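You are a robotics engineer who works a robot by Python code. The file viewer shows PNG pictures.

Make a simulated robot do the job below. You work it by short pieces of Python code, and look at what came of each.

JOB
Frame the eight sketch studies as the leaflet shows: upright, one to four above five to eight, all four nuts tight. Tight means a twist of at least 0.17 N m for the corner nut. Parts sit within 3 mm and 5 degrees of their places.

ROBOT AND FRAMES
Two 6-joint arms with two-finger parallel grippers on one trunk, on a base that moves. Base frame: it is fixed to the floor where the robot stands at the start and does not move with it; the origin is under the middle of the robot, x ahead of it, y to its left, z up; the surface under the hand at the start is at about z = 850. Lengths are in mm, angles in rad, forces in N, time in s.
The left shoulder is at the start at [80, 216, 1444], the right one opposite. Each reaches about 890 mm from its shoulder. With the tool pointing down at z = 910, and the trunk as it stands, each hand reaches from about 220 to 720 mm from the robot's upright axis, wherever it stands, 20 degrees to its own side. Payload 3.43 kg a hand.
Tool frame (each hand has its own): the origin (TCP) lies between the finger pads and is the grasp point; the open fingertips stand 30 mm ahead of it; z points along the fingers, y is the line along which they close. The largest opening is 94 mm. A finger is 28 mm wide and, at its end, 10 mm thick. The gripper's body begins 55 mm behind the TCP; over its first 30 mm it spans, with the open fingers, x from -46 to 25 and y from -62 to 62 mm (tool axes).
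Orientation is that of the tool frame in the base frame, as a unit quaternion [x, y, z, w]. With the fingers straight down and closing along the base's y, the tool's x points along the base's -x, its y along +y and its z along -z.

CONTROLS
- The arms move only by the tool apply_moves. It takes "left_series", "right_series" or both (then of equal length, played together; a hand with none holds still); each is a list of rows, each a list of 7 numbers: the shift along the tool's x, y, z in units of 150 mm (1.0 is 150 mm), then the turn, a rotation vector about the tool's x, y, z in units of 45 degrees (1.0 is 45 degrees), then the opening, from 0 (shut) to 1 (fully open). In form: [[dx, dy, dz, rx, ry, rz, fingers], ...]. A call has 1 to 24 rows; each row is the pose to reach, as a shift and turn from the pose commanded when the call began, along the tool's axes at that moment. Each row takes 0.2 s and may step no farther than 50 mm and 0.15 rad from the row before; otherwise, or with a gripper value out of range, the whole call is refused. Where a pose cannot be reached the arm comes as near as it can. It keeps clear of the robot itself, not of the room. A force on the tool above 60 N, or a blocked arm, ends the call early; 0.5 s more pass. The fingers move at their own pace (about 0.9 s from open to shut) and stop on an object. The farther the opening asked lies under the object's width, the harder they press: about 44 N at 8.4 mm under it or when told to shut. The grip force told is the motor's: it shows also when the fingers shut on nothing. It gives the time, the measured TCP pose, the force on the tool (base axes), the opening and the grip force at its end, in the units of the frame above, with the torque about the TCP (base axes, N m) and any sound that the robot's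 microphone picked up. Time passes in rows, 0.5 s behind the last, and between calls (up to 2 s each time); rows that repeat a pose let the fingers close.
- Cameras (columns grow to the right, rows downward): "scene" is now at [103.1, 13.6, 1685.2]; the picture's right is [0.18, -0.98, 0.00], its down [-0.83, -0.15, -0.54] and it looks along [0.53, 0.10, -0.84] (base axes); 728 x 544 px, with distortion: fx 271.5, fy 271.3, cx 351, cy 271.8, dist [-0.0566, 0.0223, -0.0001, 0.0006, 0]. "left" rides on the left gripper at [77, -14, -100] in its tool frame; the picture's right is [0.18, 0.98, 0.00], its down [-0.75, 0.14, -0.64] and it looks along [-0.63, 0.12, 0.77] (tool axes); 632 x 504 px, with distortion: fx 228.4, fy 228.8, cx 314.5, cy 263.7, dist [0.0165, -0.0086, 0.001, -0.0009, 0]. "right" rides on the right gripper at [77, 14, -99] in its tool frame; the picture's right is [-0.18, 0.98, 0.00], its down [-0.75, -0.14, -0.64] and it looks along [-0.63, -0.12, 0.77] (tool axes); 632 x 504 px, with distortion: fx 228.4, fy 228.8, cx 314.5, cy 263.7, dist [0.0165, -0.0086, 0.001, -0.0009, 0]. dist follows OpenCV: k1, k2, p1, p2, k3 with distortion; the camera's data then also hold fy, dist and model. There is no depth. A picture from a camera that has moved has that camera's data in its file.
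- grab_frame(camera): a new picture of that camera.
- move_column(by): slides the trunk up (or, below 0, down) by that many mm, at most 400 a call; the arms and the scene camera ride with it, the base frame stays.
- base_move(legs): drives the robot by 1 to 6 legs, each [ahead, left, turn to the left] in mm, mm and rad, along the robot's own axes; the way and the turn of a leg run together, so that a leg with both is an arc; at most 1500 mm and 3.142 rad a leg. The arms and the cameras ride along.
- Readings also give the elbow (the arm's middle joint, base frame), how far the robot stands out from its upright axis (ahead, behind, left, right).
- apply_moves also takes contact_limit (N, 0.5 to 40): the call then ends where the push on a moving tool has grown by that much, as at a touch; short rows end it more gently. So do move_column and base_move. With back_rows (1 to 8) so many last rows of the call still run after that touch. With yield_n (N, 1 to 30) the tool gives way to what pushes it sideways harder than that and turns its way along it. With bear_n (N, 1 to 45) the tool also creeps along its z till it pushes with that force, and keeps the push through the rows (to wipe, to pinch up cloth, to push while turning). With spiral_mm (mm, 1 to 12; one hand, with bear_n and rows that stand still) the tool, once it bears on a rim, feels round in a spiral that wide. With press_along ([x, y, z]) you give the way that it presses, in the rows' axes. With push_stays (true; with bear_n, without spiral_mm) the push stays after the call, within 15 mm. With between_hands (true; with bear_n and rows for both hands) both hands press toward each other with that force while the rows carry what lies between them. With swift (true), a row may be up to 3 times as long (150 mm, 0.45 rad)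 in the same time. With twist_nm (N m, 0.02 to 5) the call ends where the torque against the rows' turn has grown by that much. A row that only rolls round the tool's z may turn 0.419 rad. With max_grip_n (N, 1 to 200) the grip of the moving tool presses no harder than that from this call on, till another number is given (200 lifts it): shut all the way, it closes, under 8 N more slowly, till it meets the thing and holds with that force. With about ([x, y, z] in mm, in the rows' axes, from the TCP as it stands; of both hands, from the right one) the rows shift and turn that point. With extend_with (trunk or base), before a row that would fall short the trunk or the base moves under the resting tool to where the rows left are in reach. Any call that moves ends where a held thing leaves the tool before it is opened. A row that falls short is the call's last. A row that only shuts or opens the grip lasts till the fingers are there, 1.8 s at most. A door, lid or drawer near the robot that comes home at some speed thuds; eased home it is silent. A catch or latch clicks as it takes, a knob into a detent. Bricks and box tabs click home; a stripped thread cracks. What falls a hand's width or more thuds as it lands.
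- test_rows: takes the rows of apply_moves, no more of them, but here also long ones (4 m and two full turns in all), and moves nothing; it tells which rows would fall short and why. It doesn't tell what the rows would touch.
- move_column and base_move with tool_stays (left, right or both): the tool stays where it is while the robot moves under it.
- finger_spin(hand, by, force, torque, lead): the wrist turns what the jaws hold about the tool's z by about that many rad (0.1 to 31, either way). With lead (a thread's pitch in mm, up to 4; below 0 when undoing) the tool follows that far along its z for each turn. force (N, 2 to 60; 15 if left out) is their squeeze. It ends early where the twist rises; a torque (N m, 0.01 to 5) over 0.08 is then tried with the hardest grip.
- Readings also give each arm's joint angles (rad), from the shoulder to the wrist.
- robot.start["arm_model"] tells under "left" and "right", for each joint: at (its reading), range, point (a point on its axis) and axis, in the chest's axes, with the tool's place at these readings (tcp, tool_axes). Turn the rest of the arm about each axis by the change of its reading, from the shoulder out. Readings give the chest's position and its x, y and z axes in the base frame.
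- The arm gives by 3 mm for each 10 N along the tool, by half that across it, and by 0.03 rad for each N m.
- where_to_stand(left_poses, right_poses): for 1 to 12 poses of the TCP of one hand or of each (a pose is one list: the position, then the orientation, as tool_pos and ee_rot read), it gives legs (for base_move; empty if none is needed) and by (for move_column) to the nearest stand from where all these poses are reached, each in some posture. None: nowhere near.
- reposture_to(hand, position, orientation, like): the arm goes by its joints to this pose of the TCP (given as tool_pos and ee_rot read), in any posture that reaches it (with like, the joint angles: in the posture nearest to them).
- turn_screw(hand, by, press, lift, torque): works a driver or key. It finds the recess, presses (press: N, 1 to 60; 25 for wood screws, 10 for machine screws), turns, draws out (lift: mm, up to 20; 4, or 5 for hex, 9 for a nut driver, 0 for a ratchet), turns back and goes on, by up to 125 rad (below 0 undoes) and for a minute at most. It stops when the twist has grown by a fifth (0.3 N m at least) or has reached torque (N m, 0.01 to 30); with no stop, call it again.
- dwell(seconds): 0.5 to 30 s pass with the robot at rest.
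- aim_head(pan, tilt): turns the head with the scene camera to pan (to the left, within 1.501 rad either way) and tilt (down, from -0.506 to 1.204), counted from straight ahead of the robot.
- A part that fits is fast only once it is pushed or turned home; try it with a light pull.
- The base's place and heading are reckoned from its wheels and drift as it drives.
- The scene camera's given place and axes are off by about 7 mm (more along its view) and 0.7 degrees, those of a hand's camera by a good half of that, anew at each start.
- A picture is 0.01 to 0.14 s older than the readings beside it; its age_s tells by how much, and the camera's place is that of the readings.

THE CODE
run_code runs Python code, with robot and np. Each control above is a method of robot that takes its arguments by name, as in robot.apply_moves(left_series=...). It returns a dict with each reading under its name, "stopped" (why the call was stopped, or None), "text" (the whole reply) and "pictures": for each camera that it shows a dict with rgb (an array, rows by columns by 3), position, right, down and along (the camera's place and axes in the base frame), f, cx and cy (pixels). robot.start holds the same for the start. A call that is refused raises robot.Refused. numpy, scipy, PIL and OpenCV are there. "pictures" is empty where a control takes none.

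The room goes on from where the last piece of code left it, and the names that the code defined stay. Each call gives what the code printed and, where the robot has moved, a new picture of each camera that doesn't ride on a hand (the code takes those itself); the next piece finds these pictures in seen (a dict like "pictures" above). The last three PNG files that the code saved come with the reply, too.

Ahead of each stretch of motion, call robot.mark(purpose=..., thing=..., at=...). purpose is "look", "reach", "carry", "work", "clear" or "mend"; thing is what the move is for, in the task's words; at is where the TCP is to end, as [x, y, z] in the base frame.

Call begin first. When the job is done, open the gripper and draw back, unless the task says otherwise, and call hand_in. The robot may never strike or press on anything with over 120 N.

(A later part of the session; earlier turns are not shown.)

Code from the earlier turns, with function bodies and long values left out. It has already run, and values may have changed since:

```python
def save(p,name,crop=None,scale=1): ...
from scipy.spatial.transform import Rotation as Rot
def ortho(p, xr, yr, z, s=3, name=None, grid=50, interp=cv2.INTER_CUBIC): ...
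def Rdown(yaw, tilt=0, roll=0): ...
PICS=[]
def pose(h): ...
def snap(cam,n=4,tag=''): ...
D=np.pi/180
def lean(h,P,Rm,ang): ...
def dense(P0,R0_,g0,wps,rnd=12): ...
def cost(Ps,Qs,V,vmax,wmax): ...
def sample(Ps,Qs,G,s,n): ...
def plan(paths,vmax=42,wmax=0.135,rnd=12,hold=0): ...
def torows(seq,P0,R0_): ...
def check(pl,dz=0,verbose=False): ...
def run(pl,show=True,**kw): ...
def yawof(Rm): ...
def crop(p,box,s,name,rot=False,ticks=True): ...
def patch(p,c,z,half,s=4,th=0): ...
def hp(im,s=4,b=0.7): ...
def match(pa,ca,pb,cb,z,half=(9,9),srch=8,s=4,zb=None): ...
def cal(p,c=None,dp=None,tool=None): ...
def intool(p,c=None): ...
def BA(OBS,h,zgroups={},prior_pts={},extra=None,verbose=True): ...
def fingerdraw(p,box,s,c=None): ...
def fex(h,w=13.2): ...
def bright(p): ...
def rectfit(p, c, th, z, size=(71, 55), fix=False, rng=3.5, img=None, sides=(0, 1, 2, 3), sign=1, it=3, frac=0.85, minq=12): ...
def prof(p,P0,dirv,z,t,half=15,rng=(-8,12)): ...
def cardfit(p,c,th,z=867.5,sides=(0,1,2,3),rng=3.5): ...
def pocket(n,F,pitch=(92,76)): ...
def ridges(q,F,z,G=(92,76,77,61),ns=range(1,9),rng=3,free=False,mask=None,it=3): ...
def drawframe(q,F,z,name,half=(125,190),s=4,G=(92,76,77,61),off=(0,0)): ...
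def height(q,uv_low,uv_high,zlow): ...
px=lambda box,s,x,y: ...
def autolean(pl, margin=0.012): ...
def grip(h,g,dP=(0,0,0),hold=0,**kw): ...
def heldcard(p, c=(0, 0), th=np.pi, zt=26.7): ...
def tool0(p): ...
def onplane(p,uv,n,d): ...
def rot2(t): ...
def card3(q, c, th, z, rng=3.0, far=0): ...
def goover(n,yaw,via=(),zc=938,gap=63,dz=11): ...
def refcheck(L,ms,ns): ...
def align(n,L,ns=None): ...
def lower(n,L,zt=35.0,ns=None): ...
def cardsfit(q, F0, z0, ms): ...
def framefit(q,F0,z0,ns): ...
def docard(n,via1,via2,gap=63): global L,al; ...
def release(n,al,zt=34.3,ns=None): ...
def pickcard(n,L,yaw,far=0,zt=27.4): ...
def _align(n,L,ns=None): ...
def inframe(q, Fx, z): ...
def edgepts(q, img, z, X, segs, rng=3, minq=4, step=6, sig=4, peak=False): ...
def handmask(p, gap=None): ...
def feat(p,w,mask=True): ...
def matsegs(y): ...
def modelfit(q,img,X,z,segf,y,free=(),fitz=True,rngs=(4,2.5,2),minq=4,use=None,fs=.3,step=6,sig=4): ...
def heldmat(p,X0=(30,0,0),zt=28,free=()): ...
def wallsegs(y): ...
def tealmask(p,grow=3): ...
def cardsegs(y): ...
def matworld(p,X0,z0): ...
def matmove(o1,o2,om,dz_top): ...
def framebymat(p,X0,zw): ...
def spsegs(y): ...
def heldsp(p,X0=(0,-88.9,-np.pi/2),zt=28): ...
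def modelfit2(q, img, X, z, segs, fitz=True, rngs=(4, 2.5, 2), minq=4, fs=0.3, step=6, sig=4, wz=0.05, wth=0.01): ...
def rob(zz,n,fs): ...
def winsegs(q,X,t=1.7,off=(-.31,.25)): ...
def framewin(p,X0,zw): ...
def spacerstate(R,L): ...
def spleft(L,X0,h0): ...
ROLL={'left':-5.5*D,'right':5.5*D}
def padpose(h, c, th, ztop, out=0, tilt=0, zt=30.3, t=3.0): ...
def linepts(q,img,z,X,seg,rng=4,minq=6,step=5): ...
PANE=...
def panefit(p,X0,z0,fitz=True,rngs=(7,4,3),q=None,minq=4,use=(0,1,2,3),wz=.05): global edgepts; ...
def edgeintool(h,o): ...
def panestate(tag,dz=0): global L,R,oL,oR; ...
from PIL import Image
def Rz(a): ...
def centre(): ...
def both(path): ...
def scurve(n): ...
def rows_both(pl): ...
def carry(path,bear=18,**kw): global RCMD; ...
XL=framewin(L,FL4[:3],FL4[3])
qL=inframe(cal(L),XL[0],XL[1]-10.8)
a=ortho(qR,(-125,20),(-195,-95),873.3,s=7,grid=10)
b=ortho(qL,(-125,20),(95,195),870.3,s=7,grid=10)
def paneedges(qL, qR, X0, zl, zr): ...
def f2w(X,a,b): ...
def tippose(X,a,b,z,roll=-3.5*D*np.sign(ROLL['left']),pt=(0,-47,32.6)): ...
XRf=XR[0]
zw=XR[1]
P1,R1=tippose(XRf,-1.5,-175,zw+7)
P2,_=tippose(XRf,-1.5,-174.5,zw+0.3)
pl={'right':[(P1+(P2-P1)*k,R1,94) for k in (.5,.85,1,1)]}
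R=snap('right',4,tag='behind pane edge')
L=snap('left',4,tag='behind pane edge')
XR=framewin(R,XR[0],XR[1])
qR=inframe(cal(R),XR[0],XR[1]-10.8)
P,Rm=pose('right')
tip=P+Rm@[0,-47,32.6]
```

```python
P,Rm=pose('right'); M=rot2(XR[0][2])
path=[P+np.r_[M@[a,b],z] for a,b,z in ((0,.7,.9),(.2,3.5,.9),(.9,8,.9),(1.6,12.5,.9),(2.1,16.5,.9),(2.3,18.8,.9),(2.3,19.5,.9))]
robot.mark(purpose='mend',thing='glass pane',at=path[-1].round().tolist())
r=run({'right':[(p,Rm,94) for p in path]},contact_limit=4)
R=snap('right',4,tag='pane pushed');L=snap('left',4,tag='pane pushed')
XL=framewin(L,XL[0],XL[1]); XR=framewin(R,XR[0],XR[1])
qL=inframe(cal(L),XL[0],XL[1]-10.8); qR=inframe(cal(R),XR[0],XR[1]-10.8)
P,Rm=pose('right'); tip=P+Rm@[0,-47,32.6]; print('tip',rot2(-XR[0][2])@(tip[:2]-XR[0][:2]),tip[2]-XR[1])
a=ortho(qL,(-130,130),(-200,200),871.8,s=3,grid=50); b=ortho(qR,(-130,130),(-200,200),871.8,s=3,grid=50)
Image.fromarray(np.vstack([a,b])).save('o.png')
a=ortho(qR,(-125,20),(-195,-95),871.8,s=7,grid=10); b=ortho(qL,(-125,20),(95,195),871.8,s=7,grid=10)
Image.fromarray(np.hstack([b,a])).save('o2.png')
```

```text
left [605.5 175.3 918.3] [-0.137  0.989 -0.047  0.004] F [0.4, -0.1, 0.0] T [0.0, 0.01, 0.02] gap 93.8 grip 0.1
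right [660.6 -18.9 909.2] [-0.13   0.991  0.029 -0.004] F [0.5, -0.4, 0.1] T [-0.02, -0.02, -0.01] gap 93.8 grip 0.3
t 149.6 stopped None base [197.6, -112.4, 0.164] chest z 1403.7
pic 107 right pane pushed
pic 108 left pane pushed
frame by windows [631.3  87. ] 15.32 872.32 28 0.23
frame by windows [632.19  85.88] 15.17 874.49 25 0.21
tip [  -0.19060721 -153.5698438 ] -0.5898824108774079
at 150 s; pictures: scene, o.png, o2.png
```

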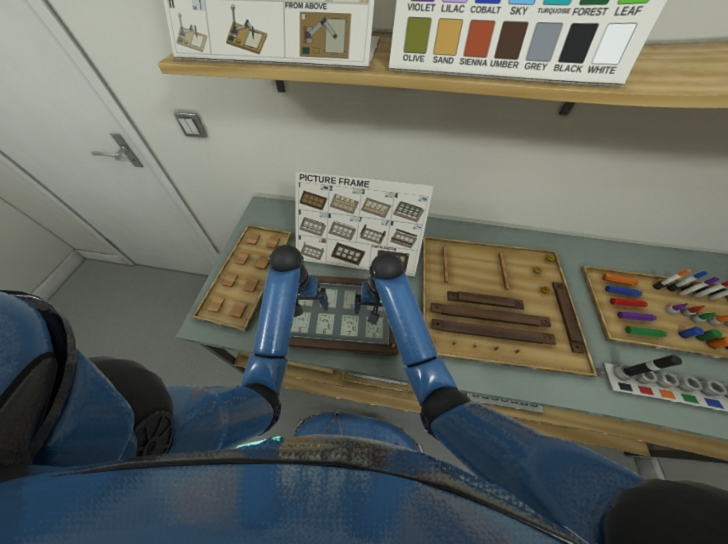

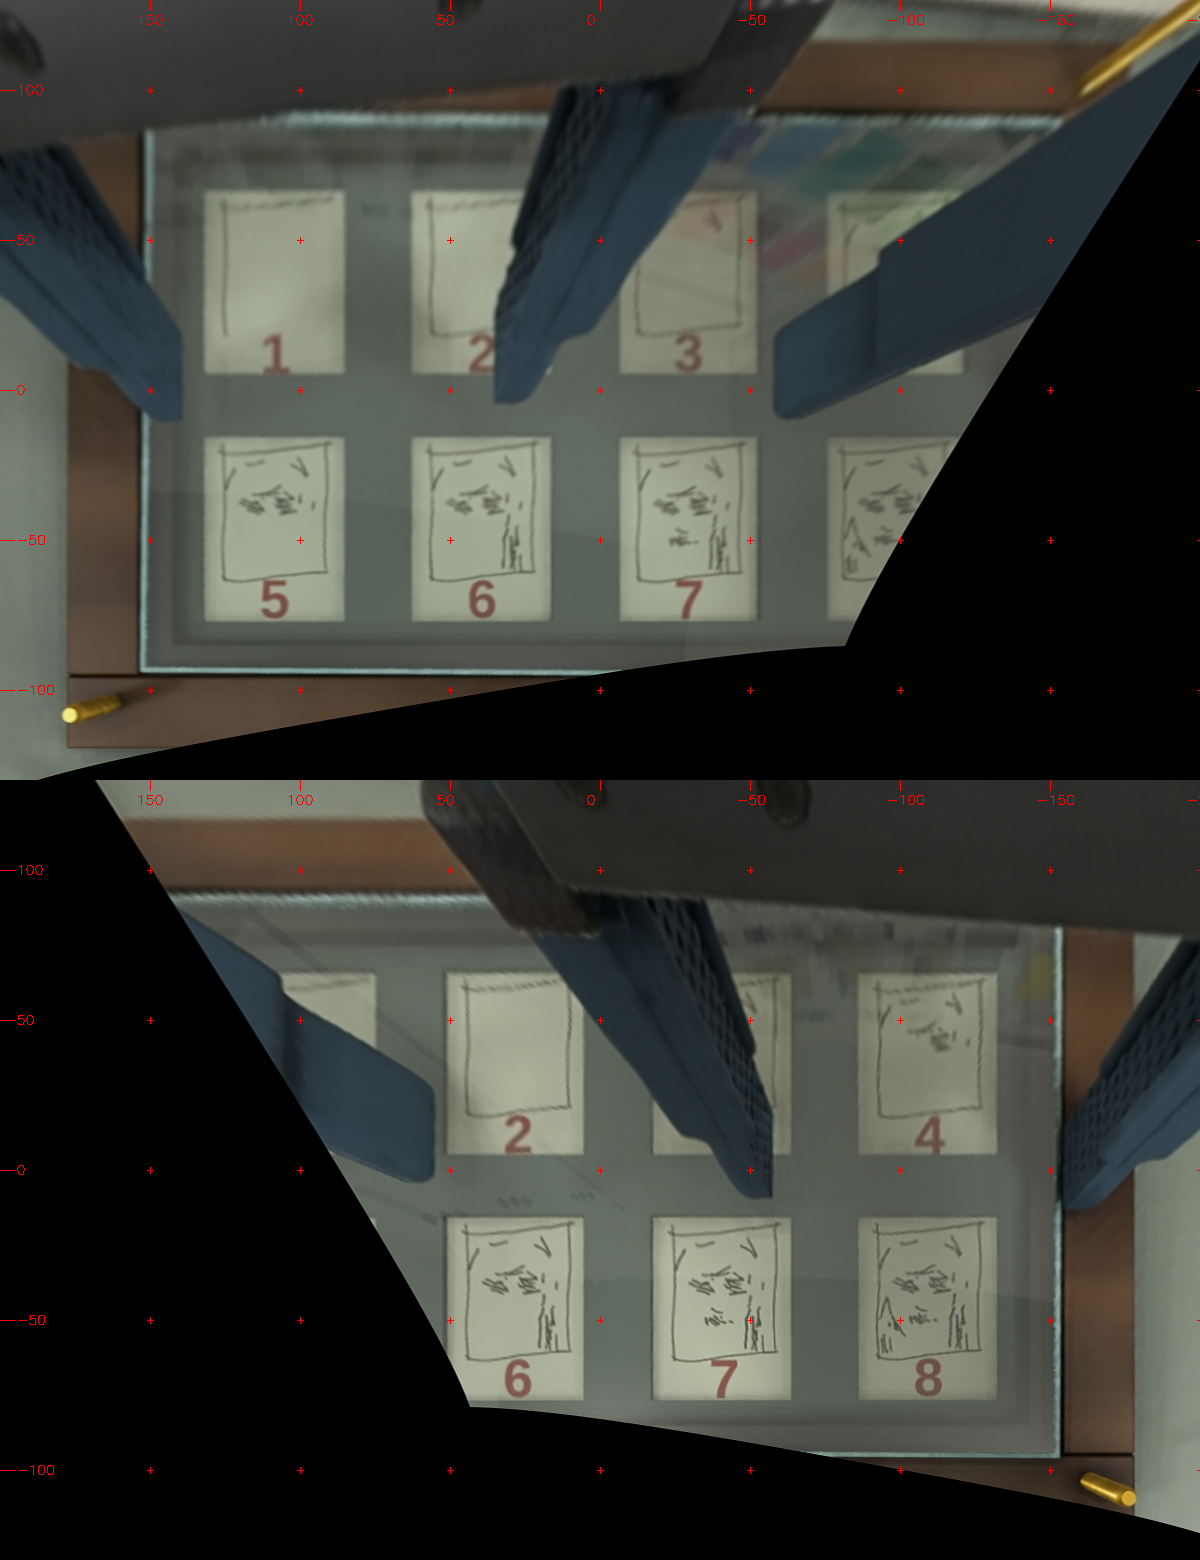

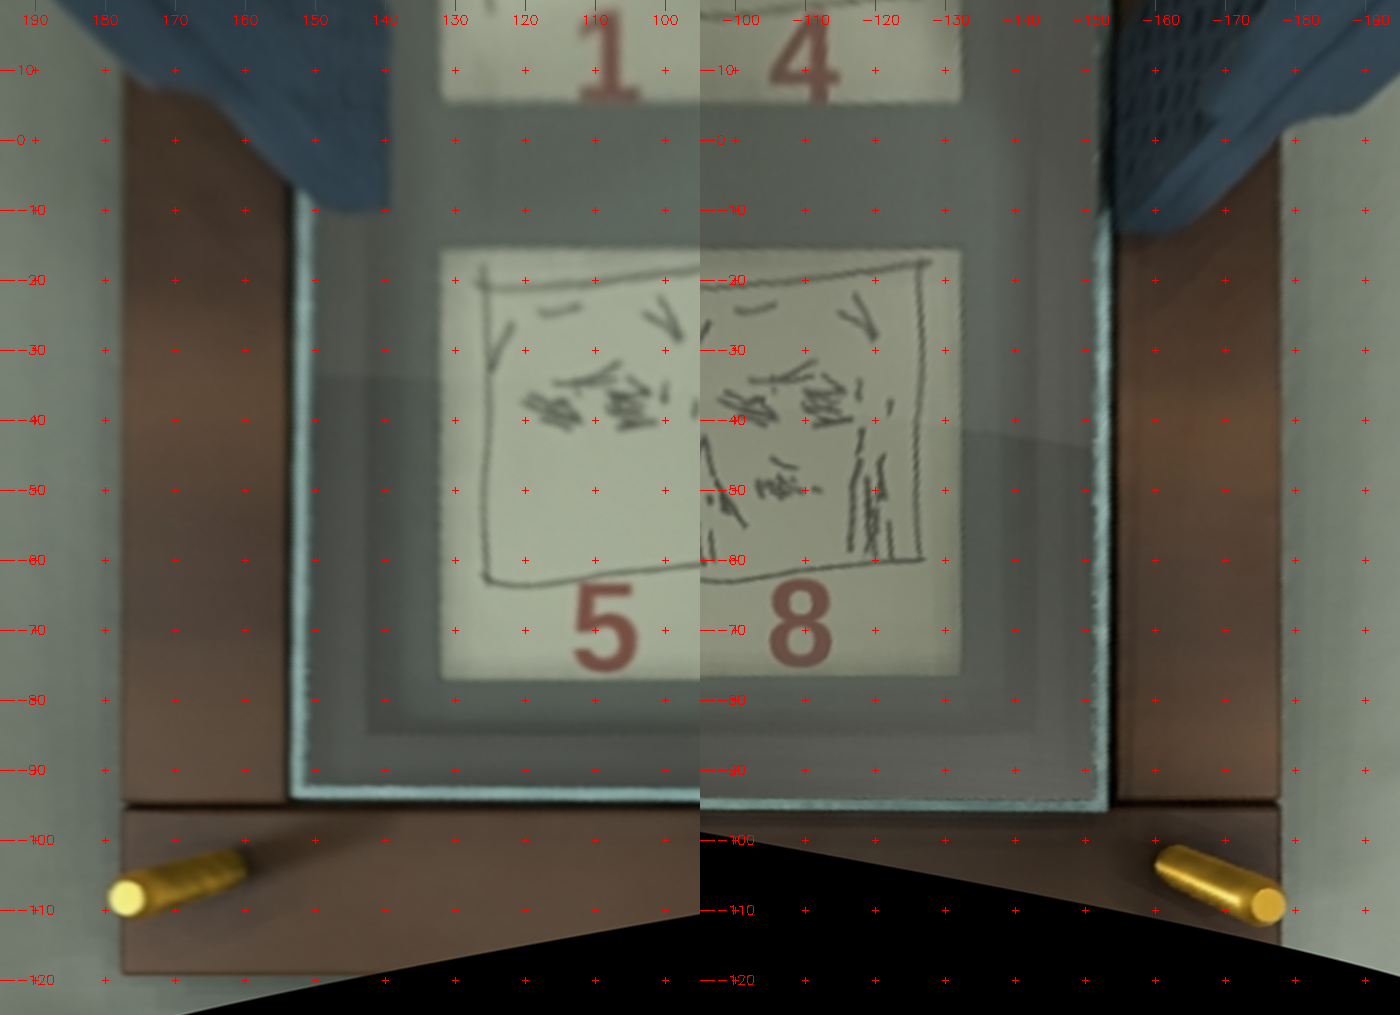

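```python
def rawedges(p,X,zw,b0,z=871.8):
    q=inframe(cal(p),X,zw-10.8); img=feat(p,(-.6,.3,.7)); print(p['cam'],p['tag'],q['position'].round(1))
    for k,sg in enumerate(PANE):
        p0,p1=np.array(sg[0],float),np.array(sg[1],float); n=int(np.linalg.norm(p1-p0)/20); res=[]
        for j in range(n):
            a0=p0+(p1-p0)*j/n; a1=p0+(p1-p0)*(j+1)/n
            pts=linepts(q,img,z,np.array([-1.5,b0,-.4*D]),(a0,a1,sg[2]),4.5,4,5)
            if len(pts)>=3: res.append(np.median([e[1] for e in pts],0))
        if res: print('  ',k,np.round(res,1).tolist())
X1=framewin(PICS[103],XL[0],XL[1]); rawedges(PICS[103],*X1,-18.5); rawedges(PICS[108],*XL,0)
X1=framewin(PICS[105],XR[0],XR[1]); rawedges(PICS[105],*X1,-18.5); rawedges(PICS[107],*XR,0)
Image.fromarray(np.vstack([crop(PICS[103],(0,230,220,320),6,None),crop(PICS[108],(0,230,220,320),6,None)])).save('a.png')
Image.fromarray(np.hstack([crop(PICS[105],(60,20,200,160),5,None),crop(PICS[107],(60,20,200,160),5,None)])).save('b.png')
```

```text
frame by windows [631.4   86.98] 15.36 872.41 28 0.25
left hover [ -81.5   87.5 1018.9]
   0 [[-93.6, 62.1], [-93.4, 82.1], [-93.2, 102.1], [-93.0, 122.1]]
   1 [[90.4, -119.1], [90.4, -99.1], [90.6, -79.1]]
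   2 [[-80.4, 134.0], [-60.4, 133.8], [-40.4, 133.4], [-22.9, 133.2], [39.6, 132.3], [59.6, 132.1]]
left pane pushed [ -81.7   87.6 1019.4]
   0 [[-93.7, 60.6], [-93.5, 80.6], [-93.4, 100.6], [-93.3, 120.6], [-93.1, 140.6]]
   1 [[89.4, -140.6], [89.4, -120.6], [89.4, -100.6], [89.4, -80.6]]
   2 [[-80.4, 152.3], [-60.4, 152.1], [-40.4, 151.9], [-22.9, 151.6]]
frame by windows [632.3   84.75] 15.22 874.15 24 0.21
right behind pane edge [ -78.5 -120.8 1005.7]
   0 [[-95.9, -157.8], [-95.7, -140.3]]
   1 [[90.7, 40.9], [90.6, 60.9], [90.7, 80.9], [90.7, 100.9]]
   3 [[-82.6, -170.7], [-62.6, -170.8], [-42.6, -171.0], [37.4, -171.4], [57.4, -171.8]]
right pane pushed [ -76.9 -101.4 1004.8]
   0 [[-94.9, -139.4]]
   1 [[90.2, 59.4], [90.4, 79.4], [90.3, 99.4], [90.6, 119.4]]
   3 [[-82.6, -152.2], [-62.6, -152.3], [-42.6, -152.4], [-25.1, -152.5], [39.9, -152.6], [57.4, -152.7]]
at 150 s; pictures: a.png, b.png
```

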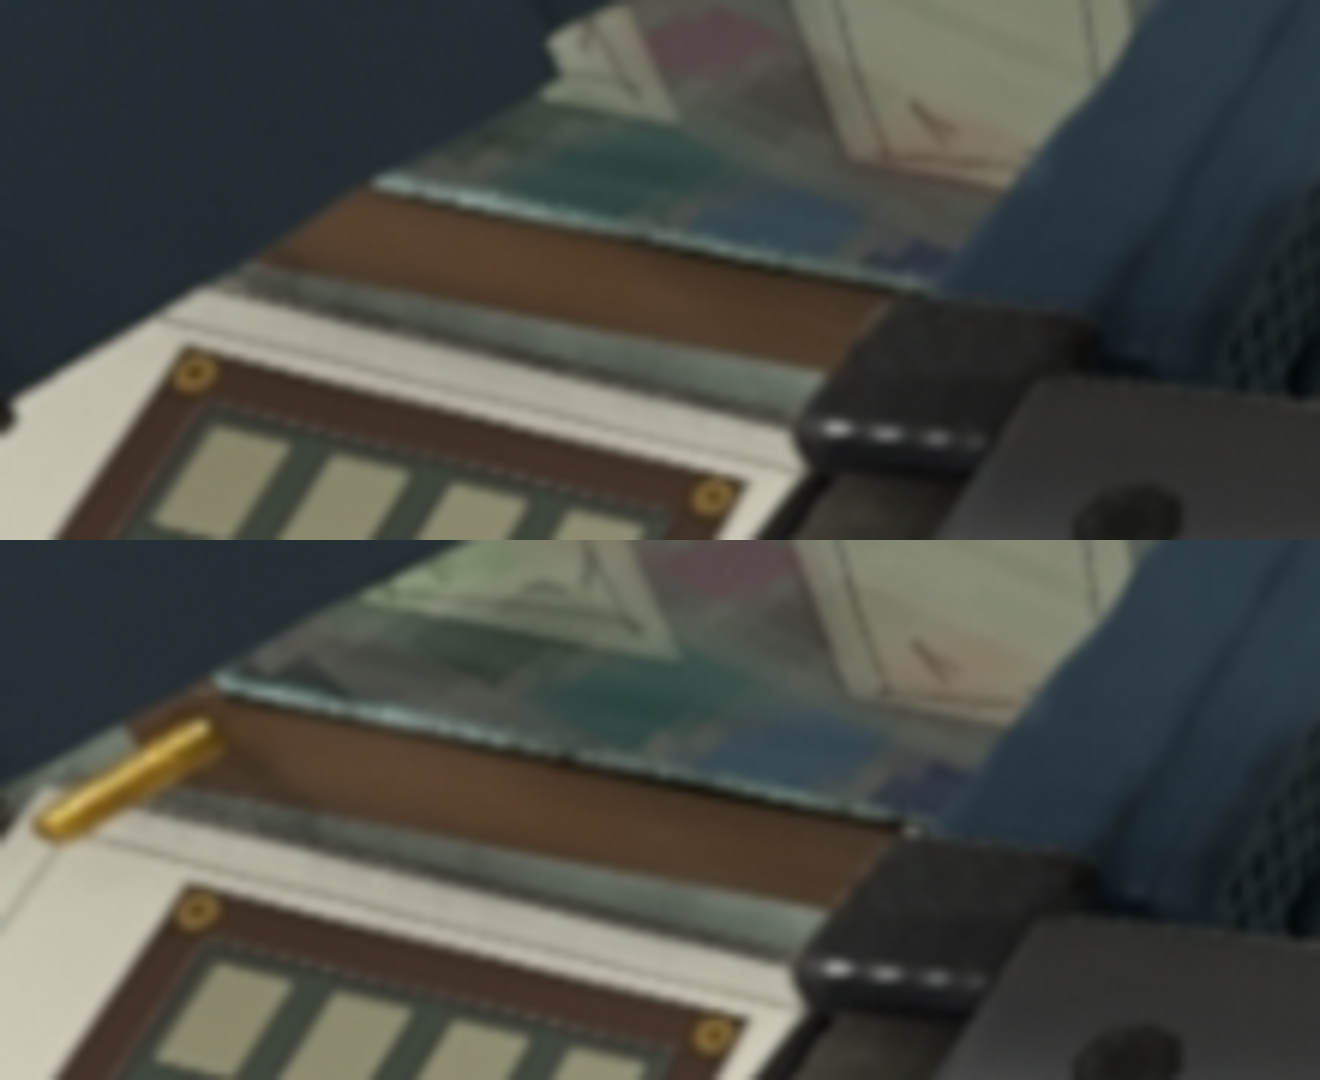

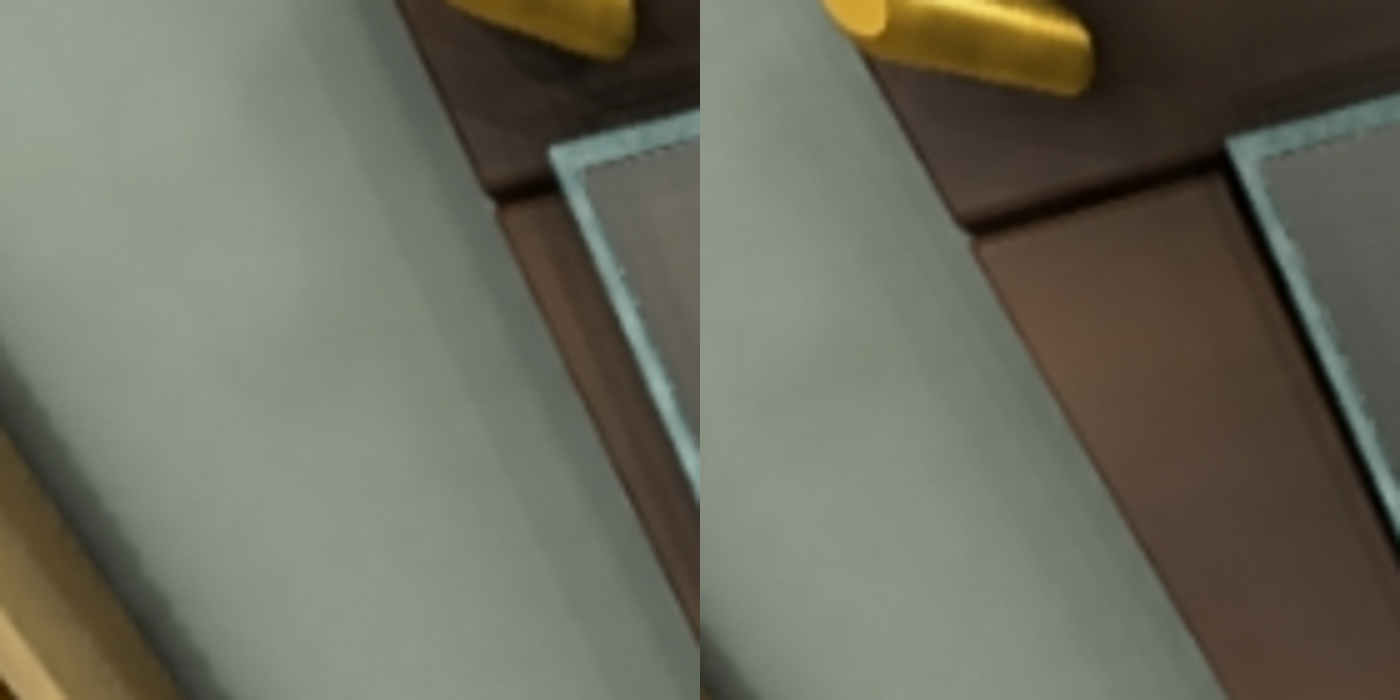

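```python
P,Rm=pose('right'); M=rot2(XR[0][2])
path=[P+np.r_[M@[a,b],z] for a,b,z in ((.7,.9,0),(1.9,1.4,0),(3.2,1.6,0),(3.4,1.6,0),(3.4,0,.3),(3.4,-1.5,1))]
robot.mark(purpose='mend',thing='glass pane',at=path[-1].round().tolist())
r=run({'right':[(p,Rm,94) for p in path]},contact_limit=7)
R=snap('right',4,tag='pane nudged');L=snap('left',4,tag='pane nudged')
XL=framewin(L,XL[0],XL[1]); XR=framewin(R,XR[0],XR[1])
qL=inframe(cal(L),XL[0],XL[1]-10.8); qR=inframe(cal(R),XR[0],XR[1]-10.8)
rawedges(L,*XL,0);rawedges(R,*XR,0)
a=ortho(qR,(-125,20),(-195,-95),871.8,s=7,grid=10); b=ortho(qL,(-125,20),(95,195),871.8,s=7,grid=10)
Image.fromarray(np.hstack([b,a])).save('o2.png')
Image.fromarray(np.vstack([crop(PICS[108],(0,230,220,320),6,None),crop(L,(0,230,220,320),6,None)])).save('a.png')
Image.fromarray(np.hstack([crop(PICS[107],(120,0,260,140),5,None),crop(R,(120,0,260,140),5,None)])).save('b.png')
```

```text
left [605.5 175.3 918.3] [-0.137  0.989 -0.047  0.004] F [0.2, 0.0, 0.2] T [0.0, 0.0, 0.04] gap 93.8 grip 0.0
right [664.1 -20.9 909.6] [-0.13   0.991  0.029 -0.004] F [0.6, 0.5, -0.8] T [-0.01, 0.02, -0.05] gap 93.8 grip 0.1
t 151.2 stopped None base [197.6, -112.4, 0.164] chest z 1403.7
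pic 109 right pane nudged
pic 110 left pane nudged
frame by windows [631.35  86.98] 15.33 872.3 28 0.22
frame by windows [631.8   84.25] 15.21 873.43 25 0.21
left pane nudged [ -81.7   87.7 1019.4]
   0 [[-93.6, 60.6], [-93.5, 80.6], [-93.4, 100.6], [-93.2, 120.6], [-93.1, 140.6]]
   1 [[88.2, -140.6], [88.1, -120.6], [88.4, -100.6], [88.6, -80.6]]
   2 [[-80.4, 153.1], [-60.4, 152.8], [-40.4, 152.5], [-22.9, 152.3]]
right pane nudged [ -73.3 -102.8 1006.3]
   1 [[89.9, 59.4], [90.0, 79.4], [90.3, 99.4], [90.3, 119.4]]
   3 [[-82.6, -151.8], [-62.6, -151.8], [-42.6, -151.9], [-25.1, -151.9], [39.9, -151.9], [57.4, -152.0]]
at 151 s; pictures: scene, o2.png, a.png, b.png
```

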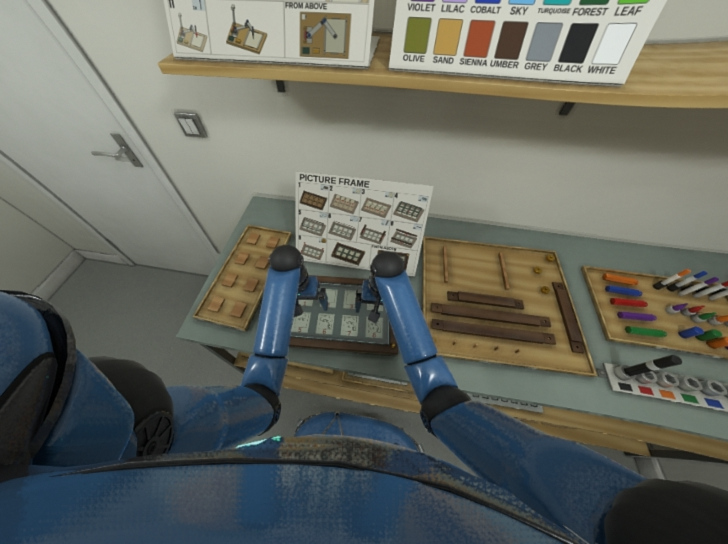

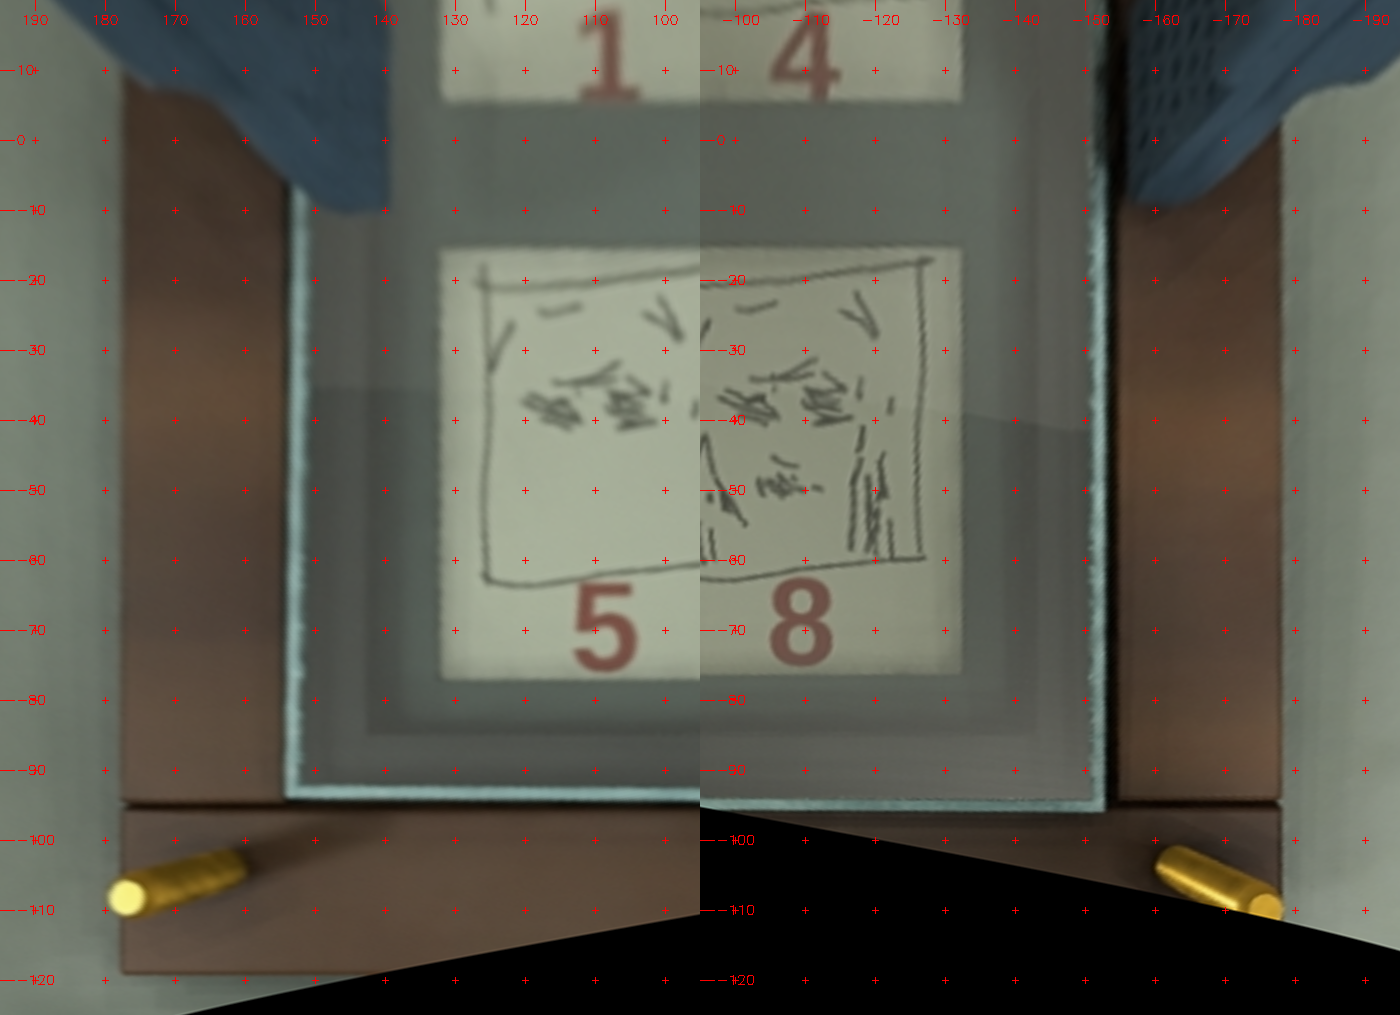

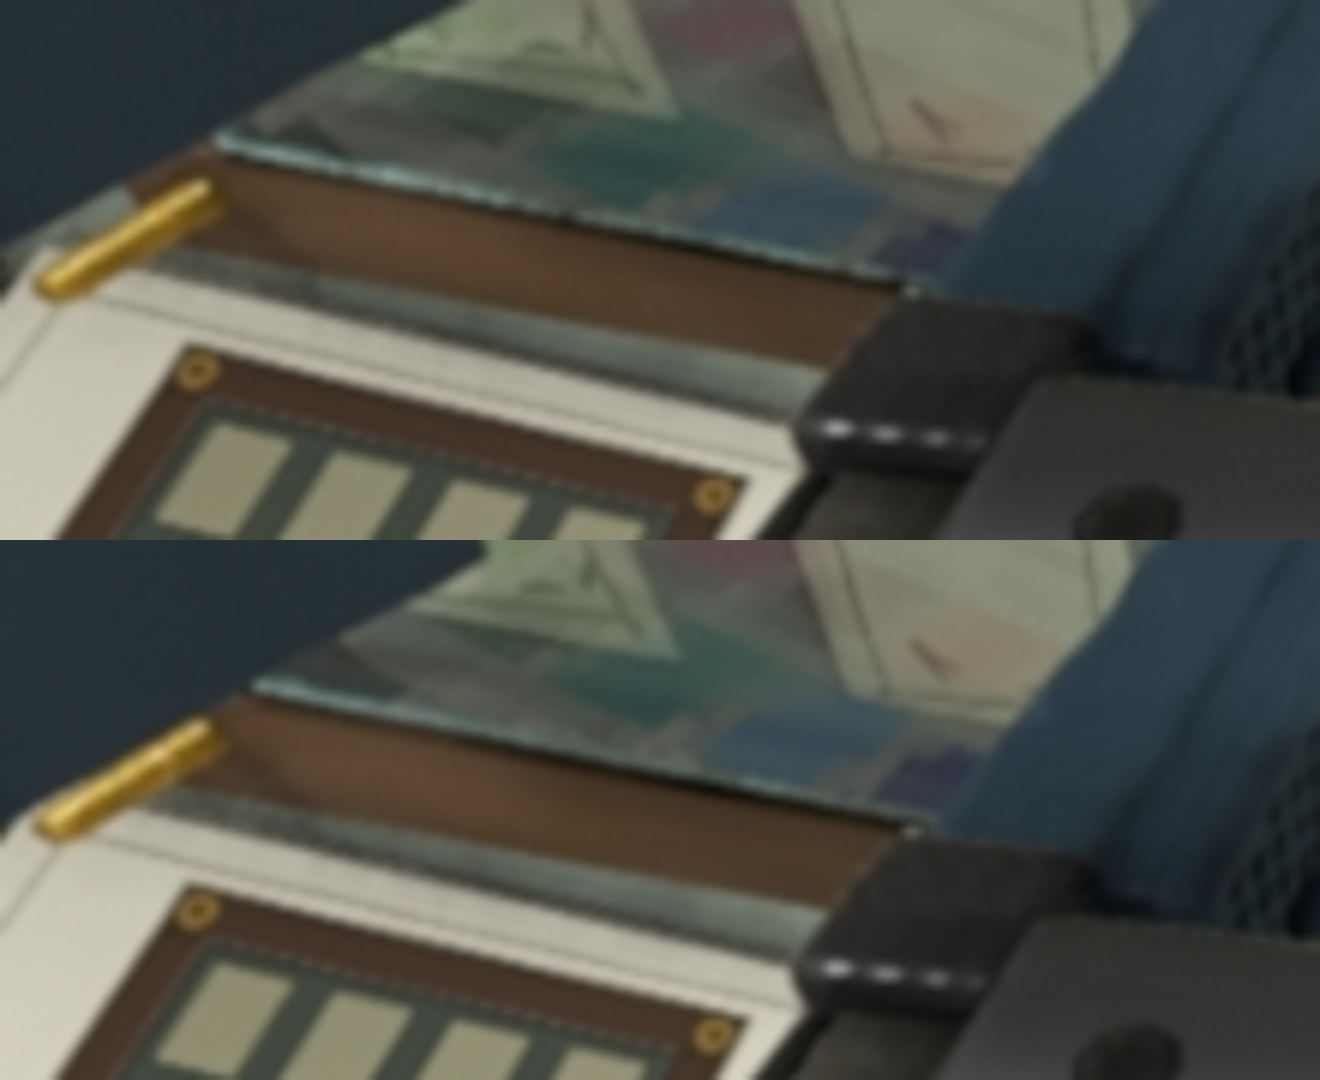

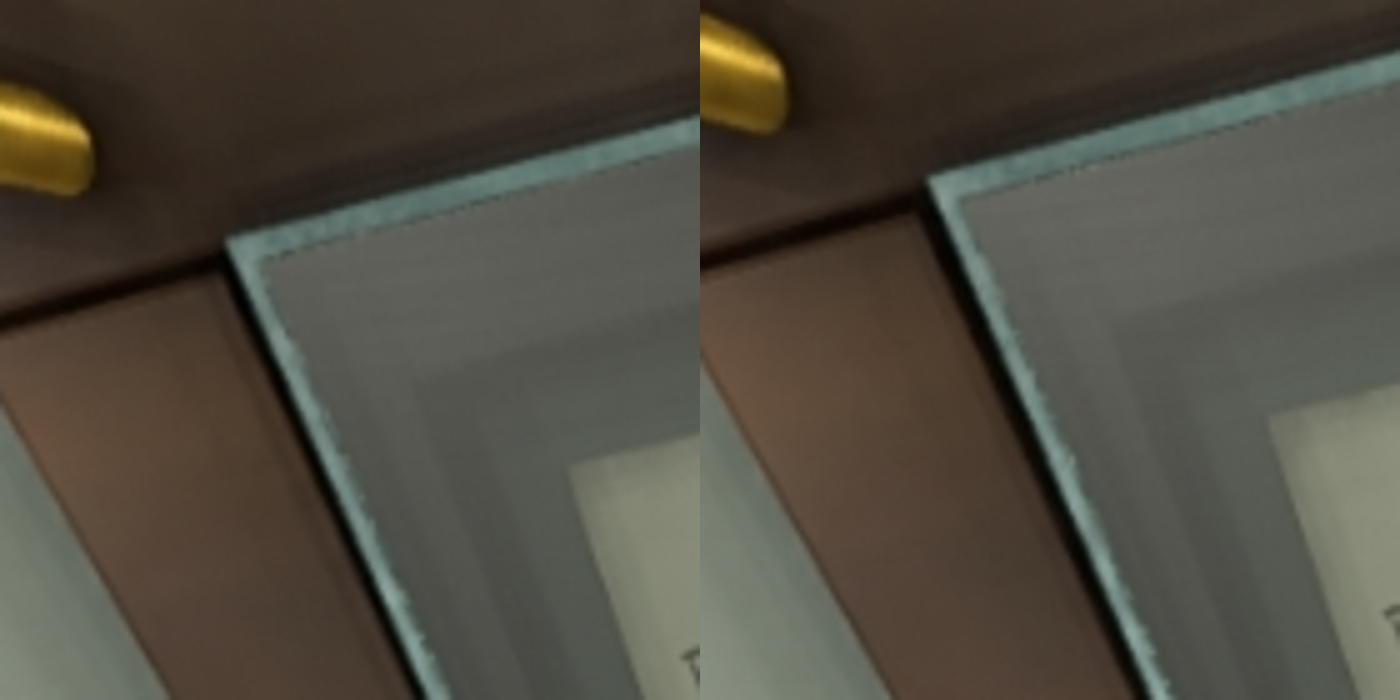

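```python
XRf=np.array([632.0,84.9,15.2*D]); zw=873.95
def tipn(a,b,z):
    Rm=Rdown(XRf[2]+np.pi/2,0,-3.5*D); return np.r_[f2w(XRf,a,b),z]-Rm@[0,47,32.0],Rm
P,Rm=pose('right'); P1,R1=tipn(-99.5,-125,zw+8); P2,_=tipn(-99,-125,zw+1.2)
print(P1,P2,(R1@[0,47,32]).round(1),(R1@[0,-47,32]).round(1))
Rq=Rot.from_rotvec(Rot.from_matrix(R1@Rm.T).as_rotvec()*.06).as_matrix()@Rm
pl=plan({'right':[(P+[0,0,8],Rq,94),(P1,R1,94)]},rnd=4); check(pl)
robot.mark(purpose='mend',thing='glass pane',at=P2.round().tolist())
r=run(pl)
R=snap('right',4,tag='over near edge'); XR=framewin(R,XRf,zw); rawedges(R,*XR,0)
qR=inframe(cal(R),XR[0],XR[1]-10.8)
P,Rm=pose('right'); tip=P+Rm@[0,47,32.0]; print('tip',rot2(-XR[0][2])@(tip[:2]-XR[0][:2]),tip[2]-XR[1])
save(R,'r.png',scale=2); ortho(qR,(-130,130),(-200,-60),871.8,s=5,grid=10,name='o.png');
```

```text
[612.14047258 -50.02717889 916.75959491] [612.62298083 -49.8960843  909.95959491] [-43.4 -11.8 -34.8] [ 47.2  12.8 -29.1]
right 13 rows; max ik err 0.0 at 5 qmin [-0.57  0.11  0.    1.56 -0.03 -1.87 -1.12] qmax [-0.5   0.29  0.    1.81  0.05 -1.83  0.35] maxstep 0.13
left [605.5 175.4 918.2] [-0.137  0.989 -0.047  0.004] F [0.1, -0.1, 0.5] T [0.0, -0.02, -0.02] gap 93.8 grip 0.0
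right [610.7 -50.9 917.5] [ 0.795 -0.605  0.02  -0.023] F [-0.6, 0.2, 0.8] T [0.0, 0.0, 0.0] gap 93.8 grip 0.1
t 154.2 stopped None base [197.6, -112.4, 0.164] chest z 1403.7
pic 111 right over near edge
frame by windows [629.46  83.76] 15.34 874.59 11 0.17
right over near edge [ -72.  -201.5 1011.8]
   0 [[-93.4, -79.4], [-94.0, -59.4]]
   1 [[88.4, -140.6], [88.5, -120.6], [88.6, -100.6]]
   3 [[-82.6, -150.7], [-62.6, -150.9], [-42.6, -151.2], [-22.6, -151.5], [-2.6, -151.7], [17.4, -151.9], [37.4, -152.2], [57.4, -152.5], [77.4, -152.7]]
tip [ -98.67089256 -125.13126897] 8.113827631928757
at 154 s; pictures: scene, r.png, o.png
```

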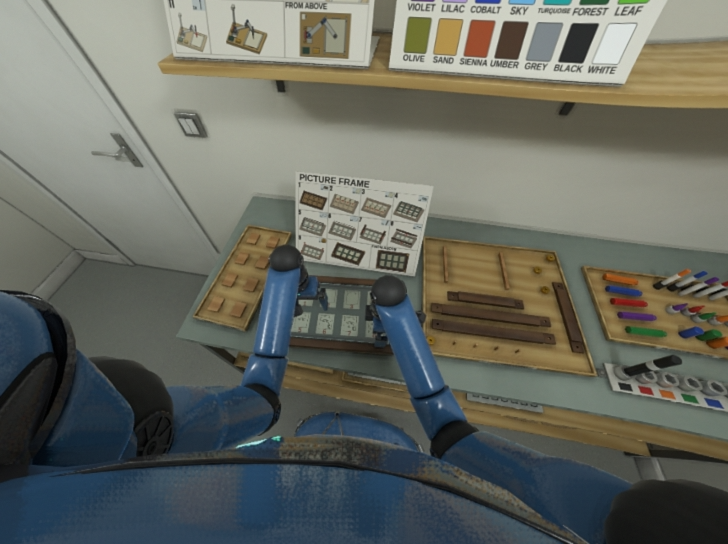

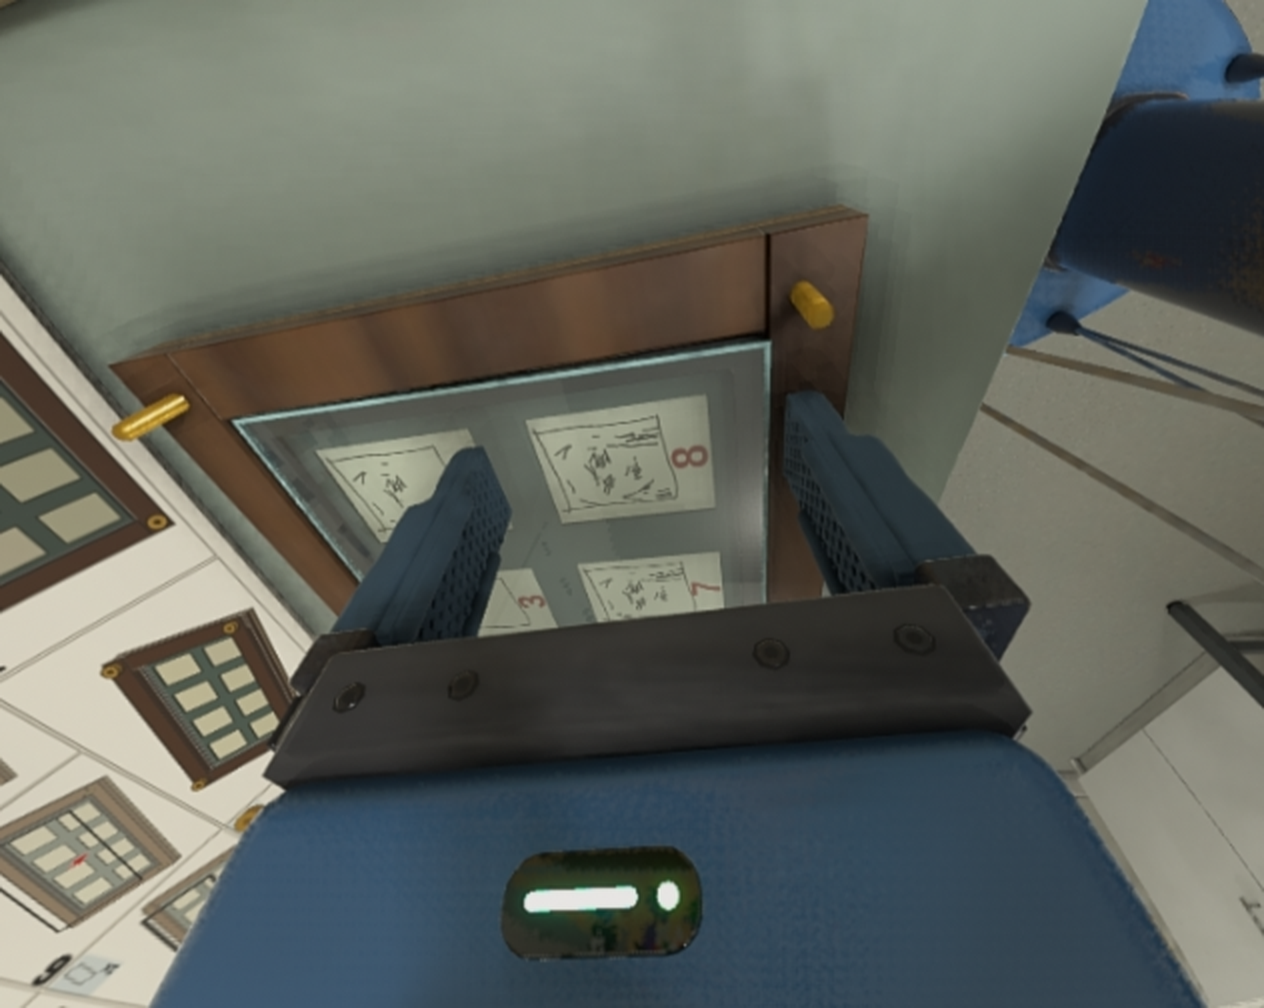

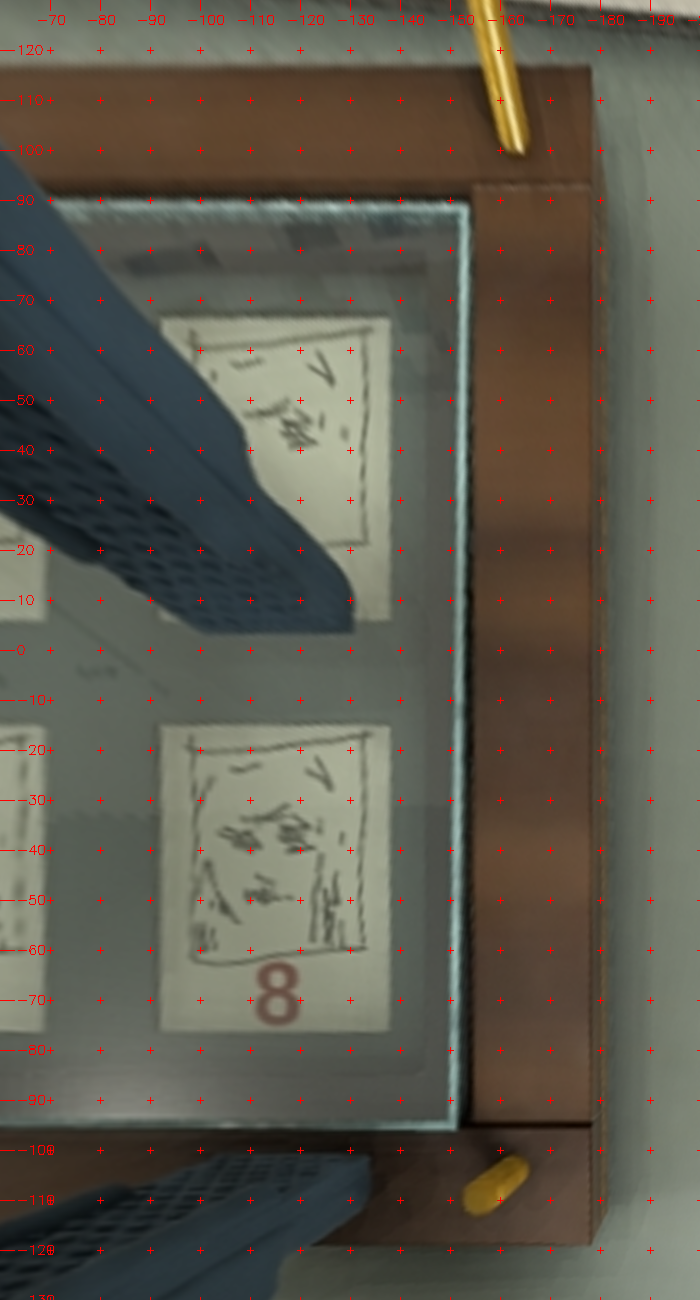

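```python
P,Rm=pose('right'); M=rot2(XR[0][2])
path=[P+np.r_[M@[a,0],z] for a,z in ((0,-3.5),(.2,-6.3),(1.2,-7.5),(3.2,-7.6),(4.7,-7.6),(5.3,-7.6))]
robot.mark(purpose='mend',thing='glass pane',at=path[-1].round().tolist())
r=run({'right':[(p,Rm,94) for p in path]},contact_limit=4)
R=snap('right',4,tag='near edge pushed');L=snap('left',4,tag='near edge pushed'); XR=framewin(R,XR[0],XR[1]); rawedges(R,*XR,0); XL=framewin(L,XL[0],XL[1]); rawedges(L,*XL,0)
qR=inframe(cal(R),XR[0],XR[1]-10.8); qL=inframe(cal(L),XL[0],XL[1]-10.8)
P,Rm=pose('right'); tip=P+Rm@[0,47,32.0]; print('tip',rot2(-XR[0][2])@(tip[:2]-XR[0][:2]),tip[2]-XR[1])
Image.fromarray(np.hstack([ortho(qL,(-130,130),(60,200),871.8,s=5,grid=10),ortho(qR,(-130,130),(-200,-60),871.8,s=5,grid=10)])).save('o.png')
```

```text
left [605.5 175.3 918.3] [-0.137  0.989 -0.047  0.004] F [-0.1, -1.0, -0.8] T [0.01, 0.0, -0.02] gap 93.8 grip 0.1
right [618.3 -49.1 908.6] [ 0.795 -0.606  0.02  -0.023] F [0.4, -0.5, -0.3] T [-0.02, -0.03, 0.03] gap 93.8 grip 0.0
t 155.9 stopped None base [197.6, -112.4, 0.164] chest z 1403.7
pic 112 right near edge pushed
pic 113 left near edge pushed
frame by windows [631.12  84.48] 15.31 873.41 11 0.23
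right near edge pushed [ -66. -202. 1004.]
   0 [[-92.1, -59.4]]
   1 [[91.0, -140.6], [90.9, -120.6], [90.7, -100.6]]
   3 [[-82.6, -152.8], [-62.6, -152.7], [-42.6, -152.7], [-22.6, -152.7], [-2.6, -152.6], [17.4, -152.6], [37.4, -152.6], [57.4, -152.6], [77.4, -152.6]]
frame by windows [631.39  87.02] 15.34 872.17 28 0.22
left near edge pushed [ -81.8   87.6 1019.5]
   0 [[-92.6, 60.6], [-92.6, 80.6], [-92.6, 100.6], [-92.7, 120.6], [-92.7, 140.6]]
   1 [[90.6, -140.6], [90.5, -120.6], [90.6, -100.6], [90.5, -80.6]]
   2 [[-80.4, 151.0], [-60.4, 151.0], [-40.4, 151.0], [-22.9, 151.1]]
   3 [[60.0, -149.9], [77.5, -149.8]]
tip [ -92.60007998 -125.62734133] 0.3956220847256873
at 156 s; pictures: scene, o.png
```

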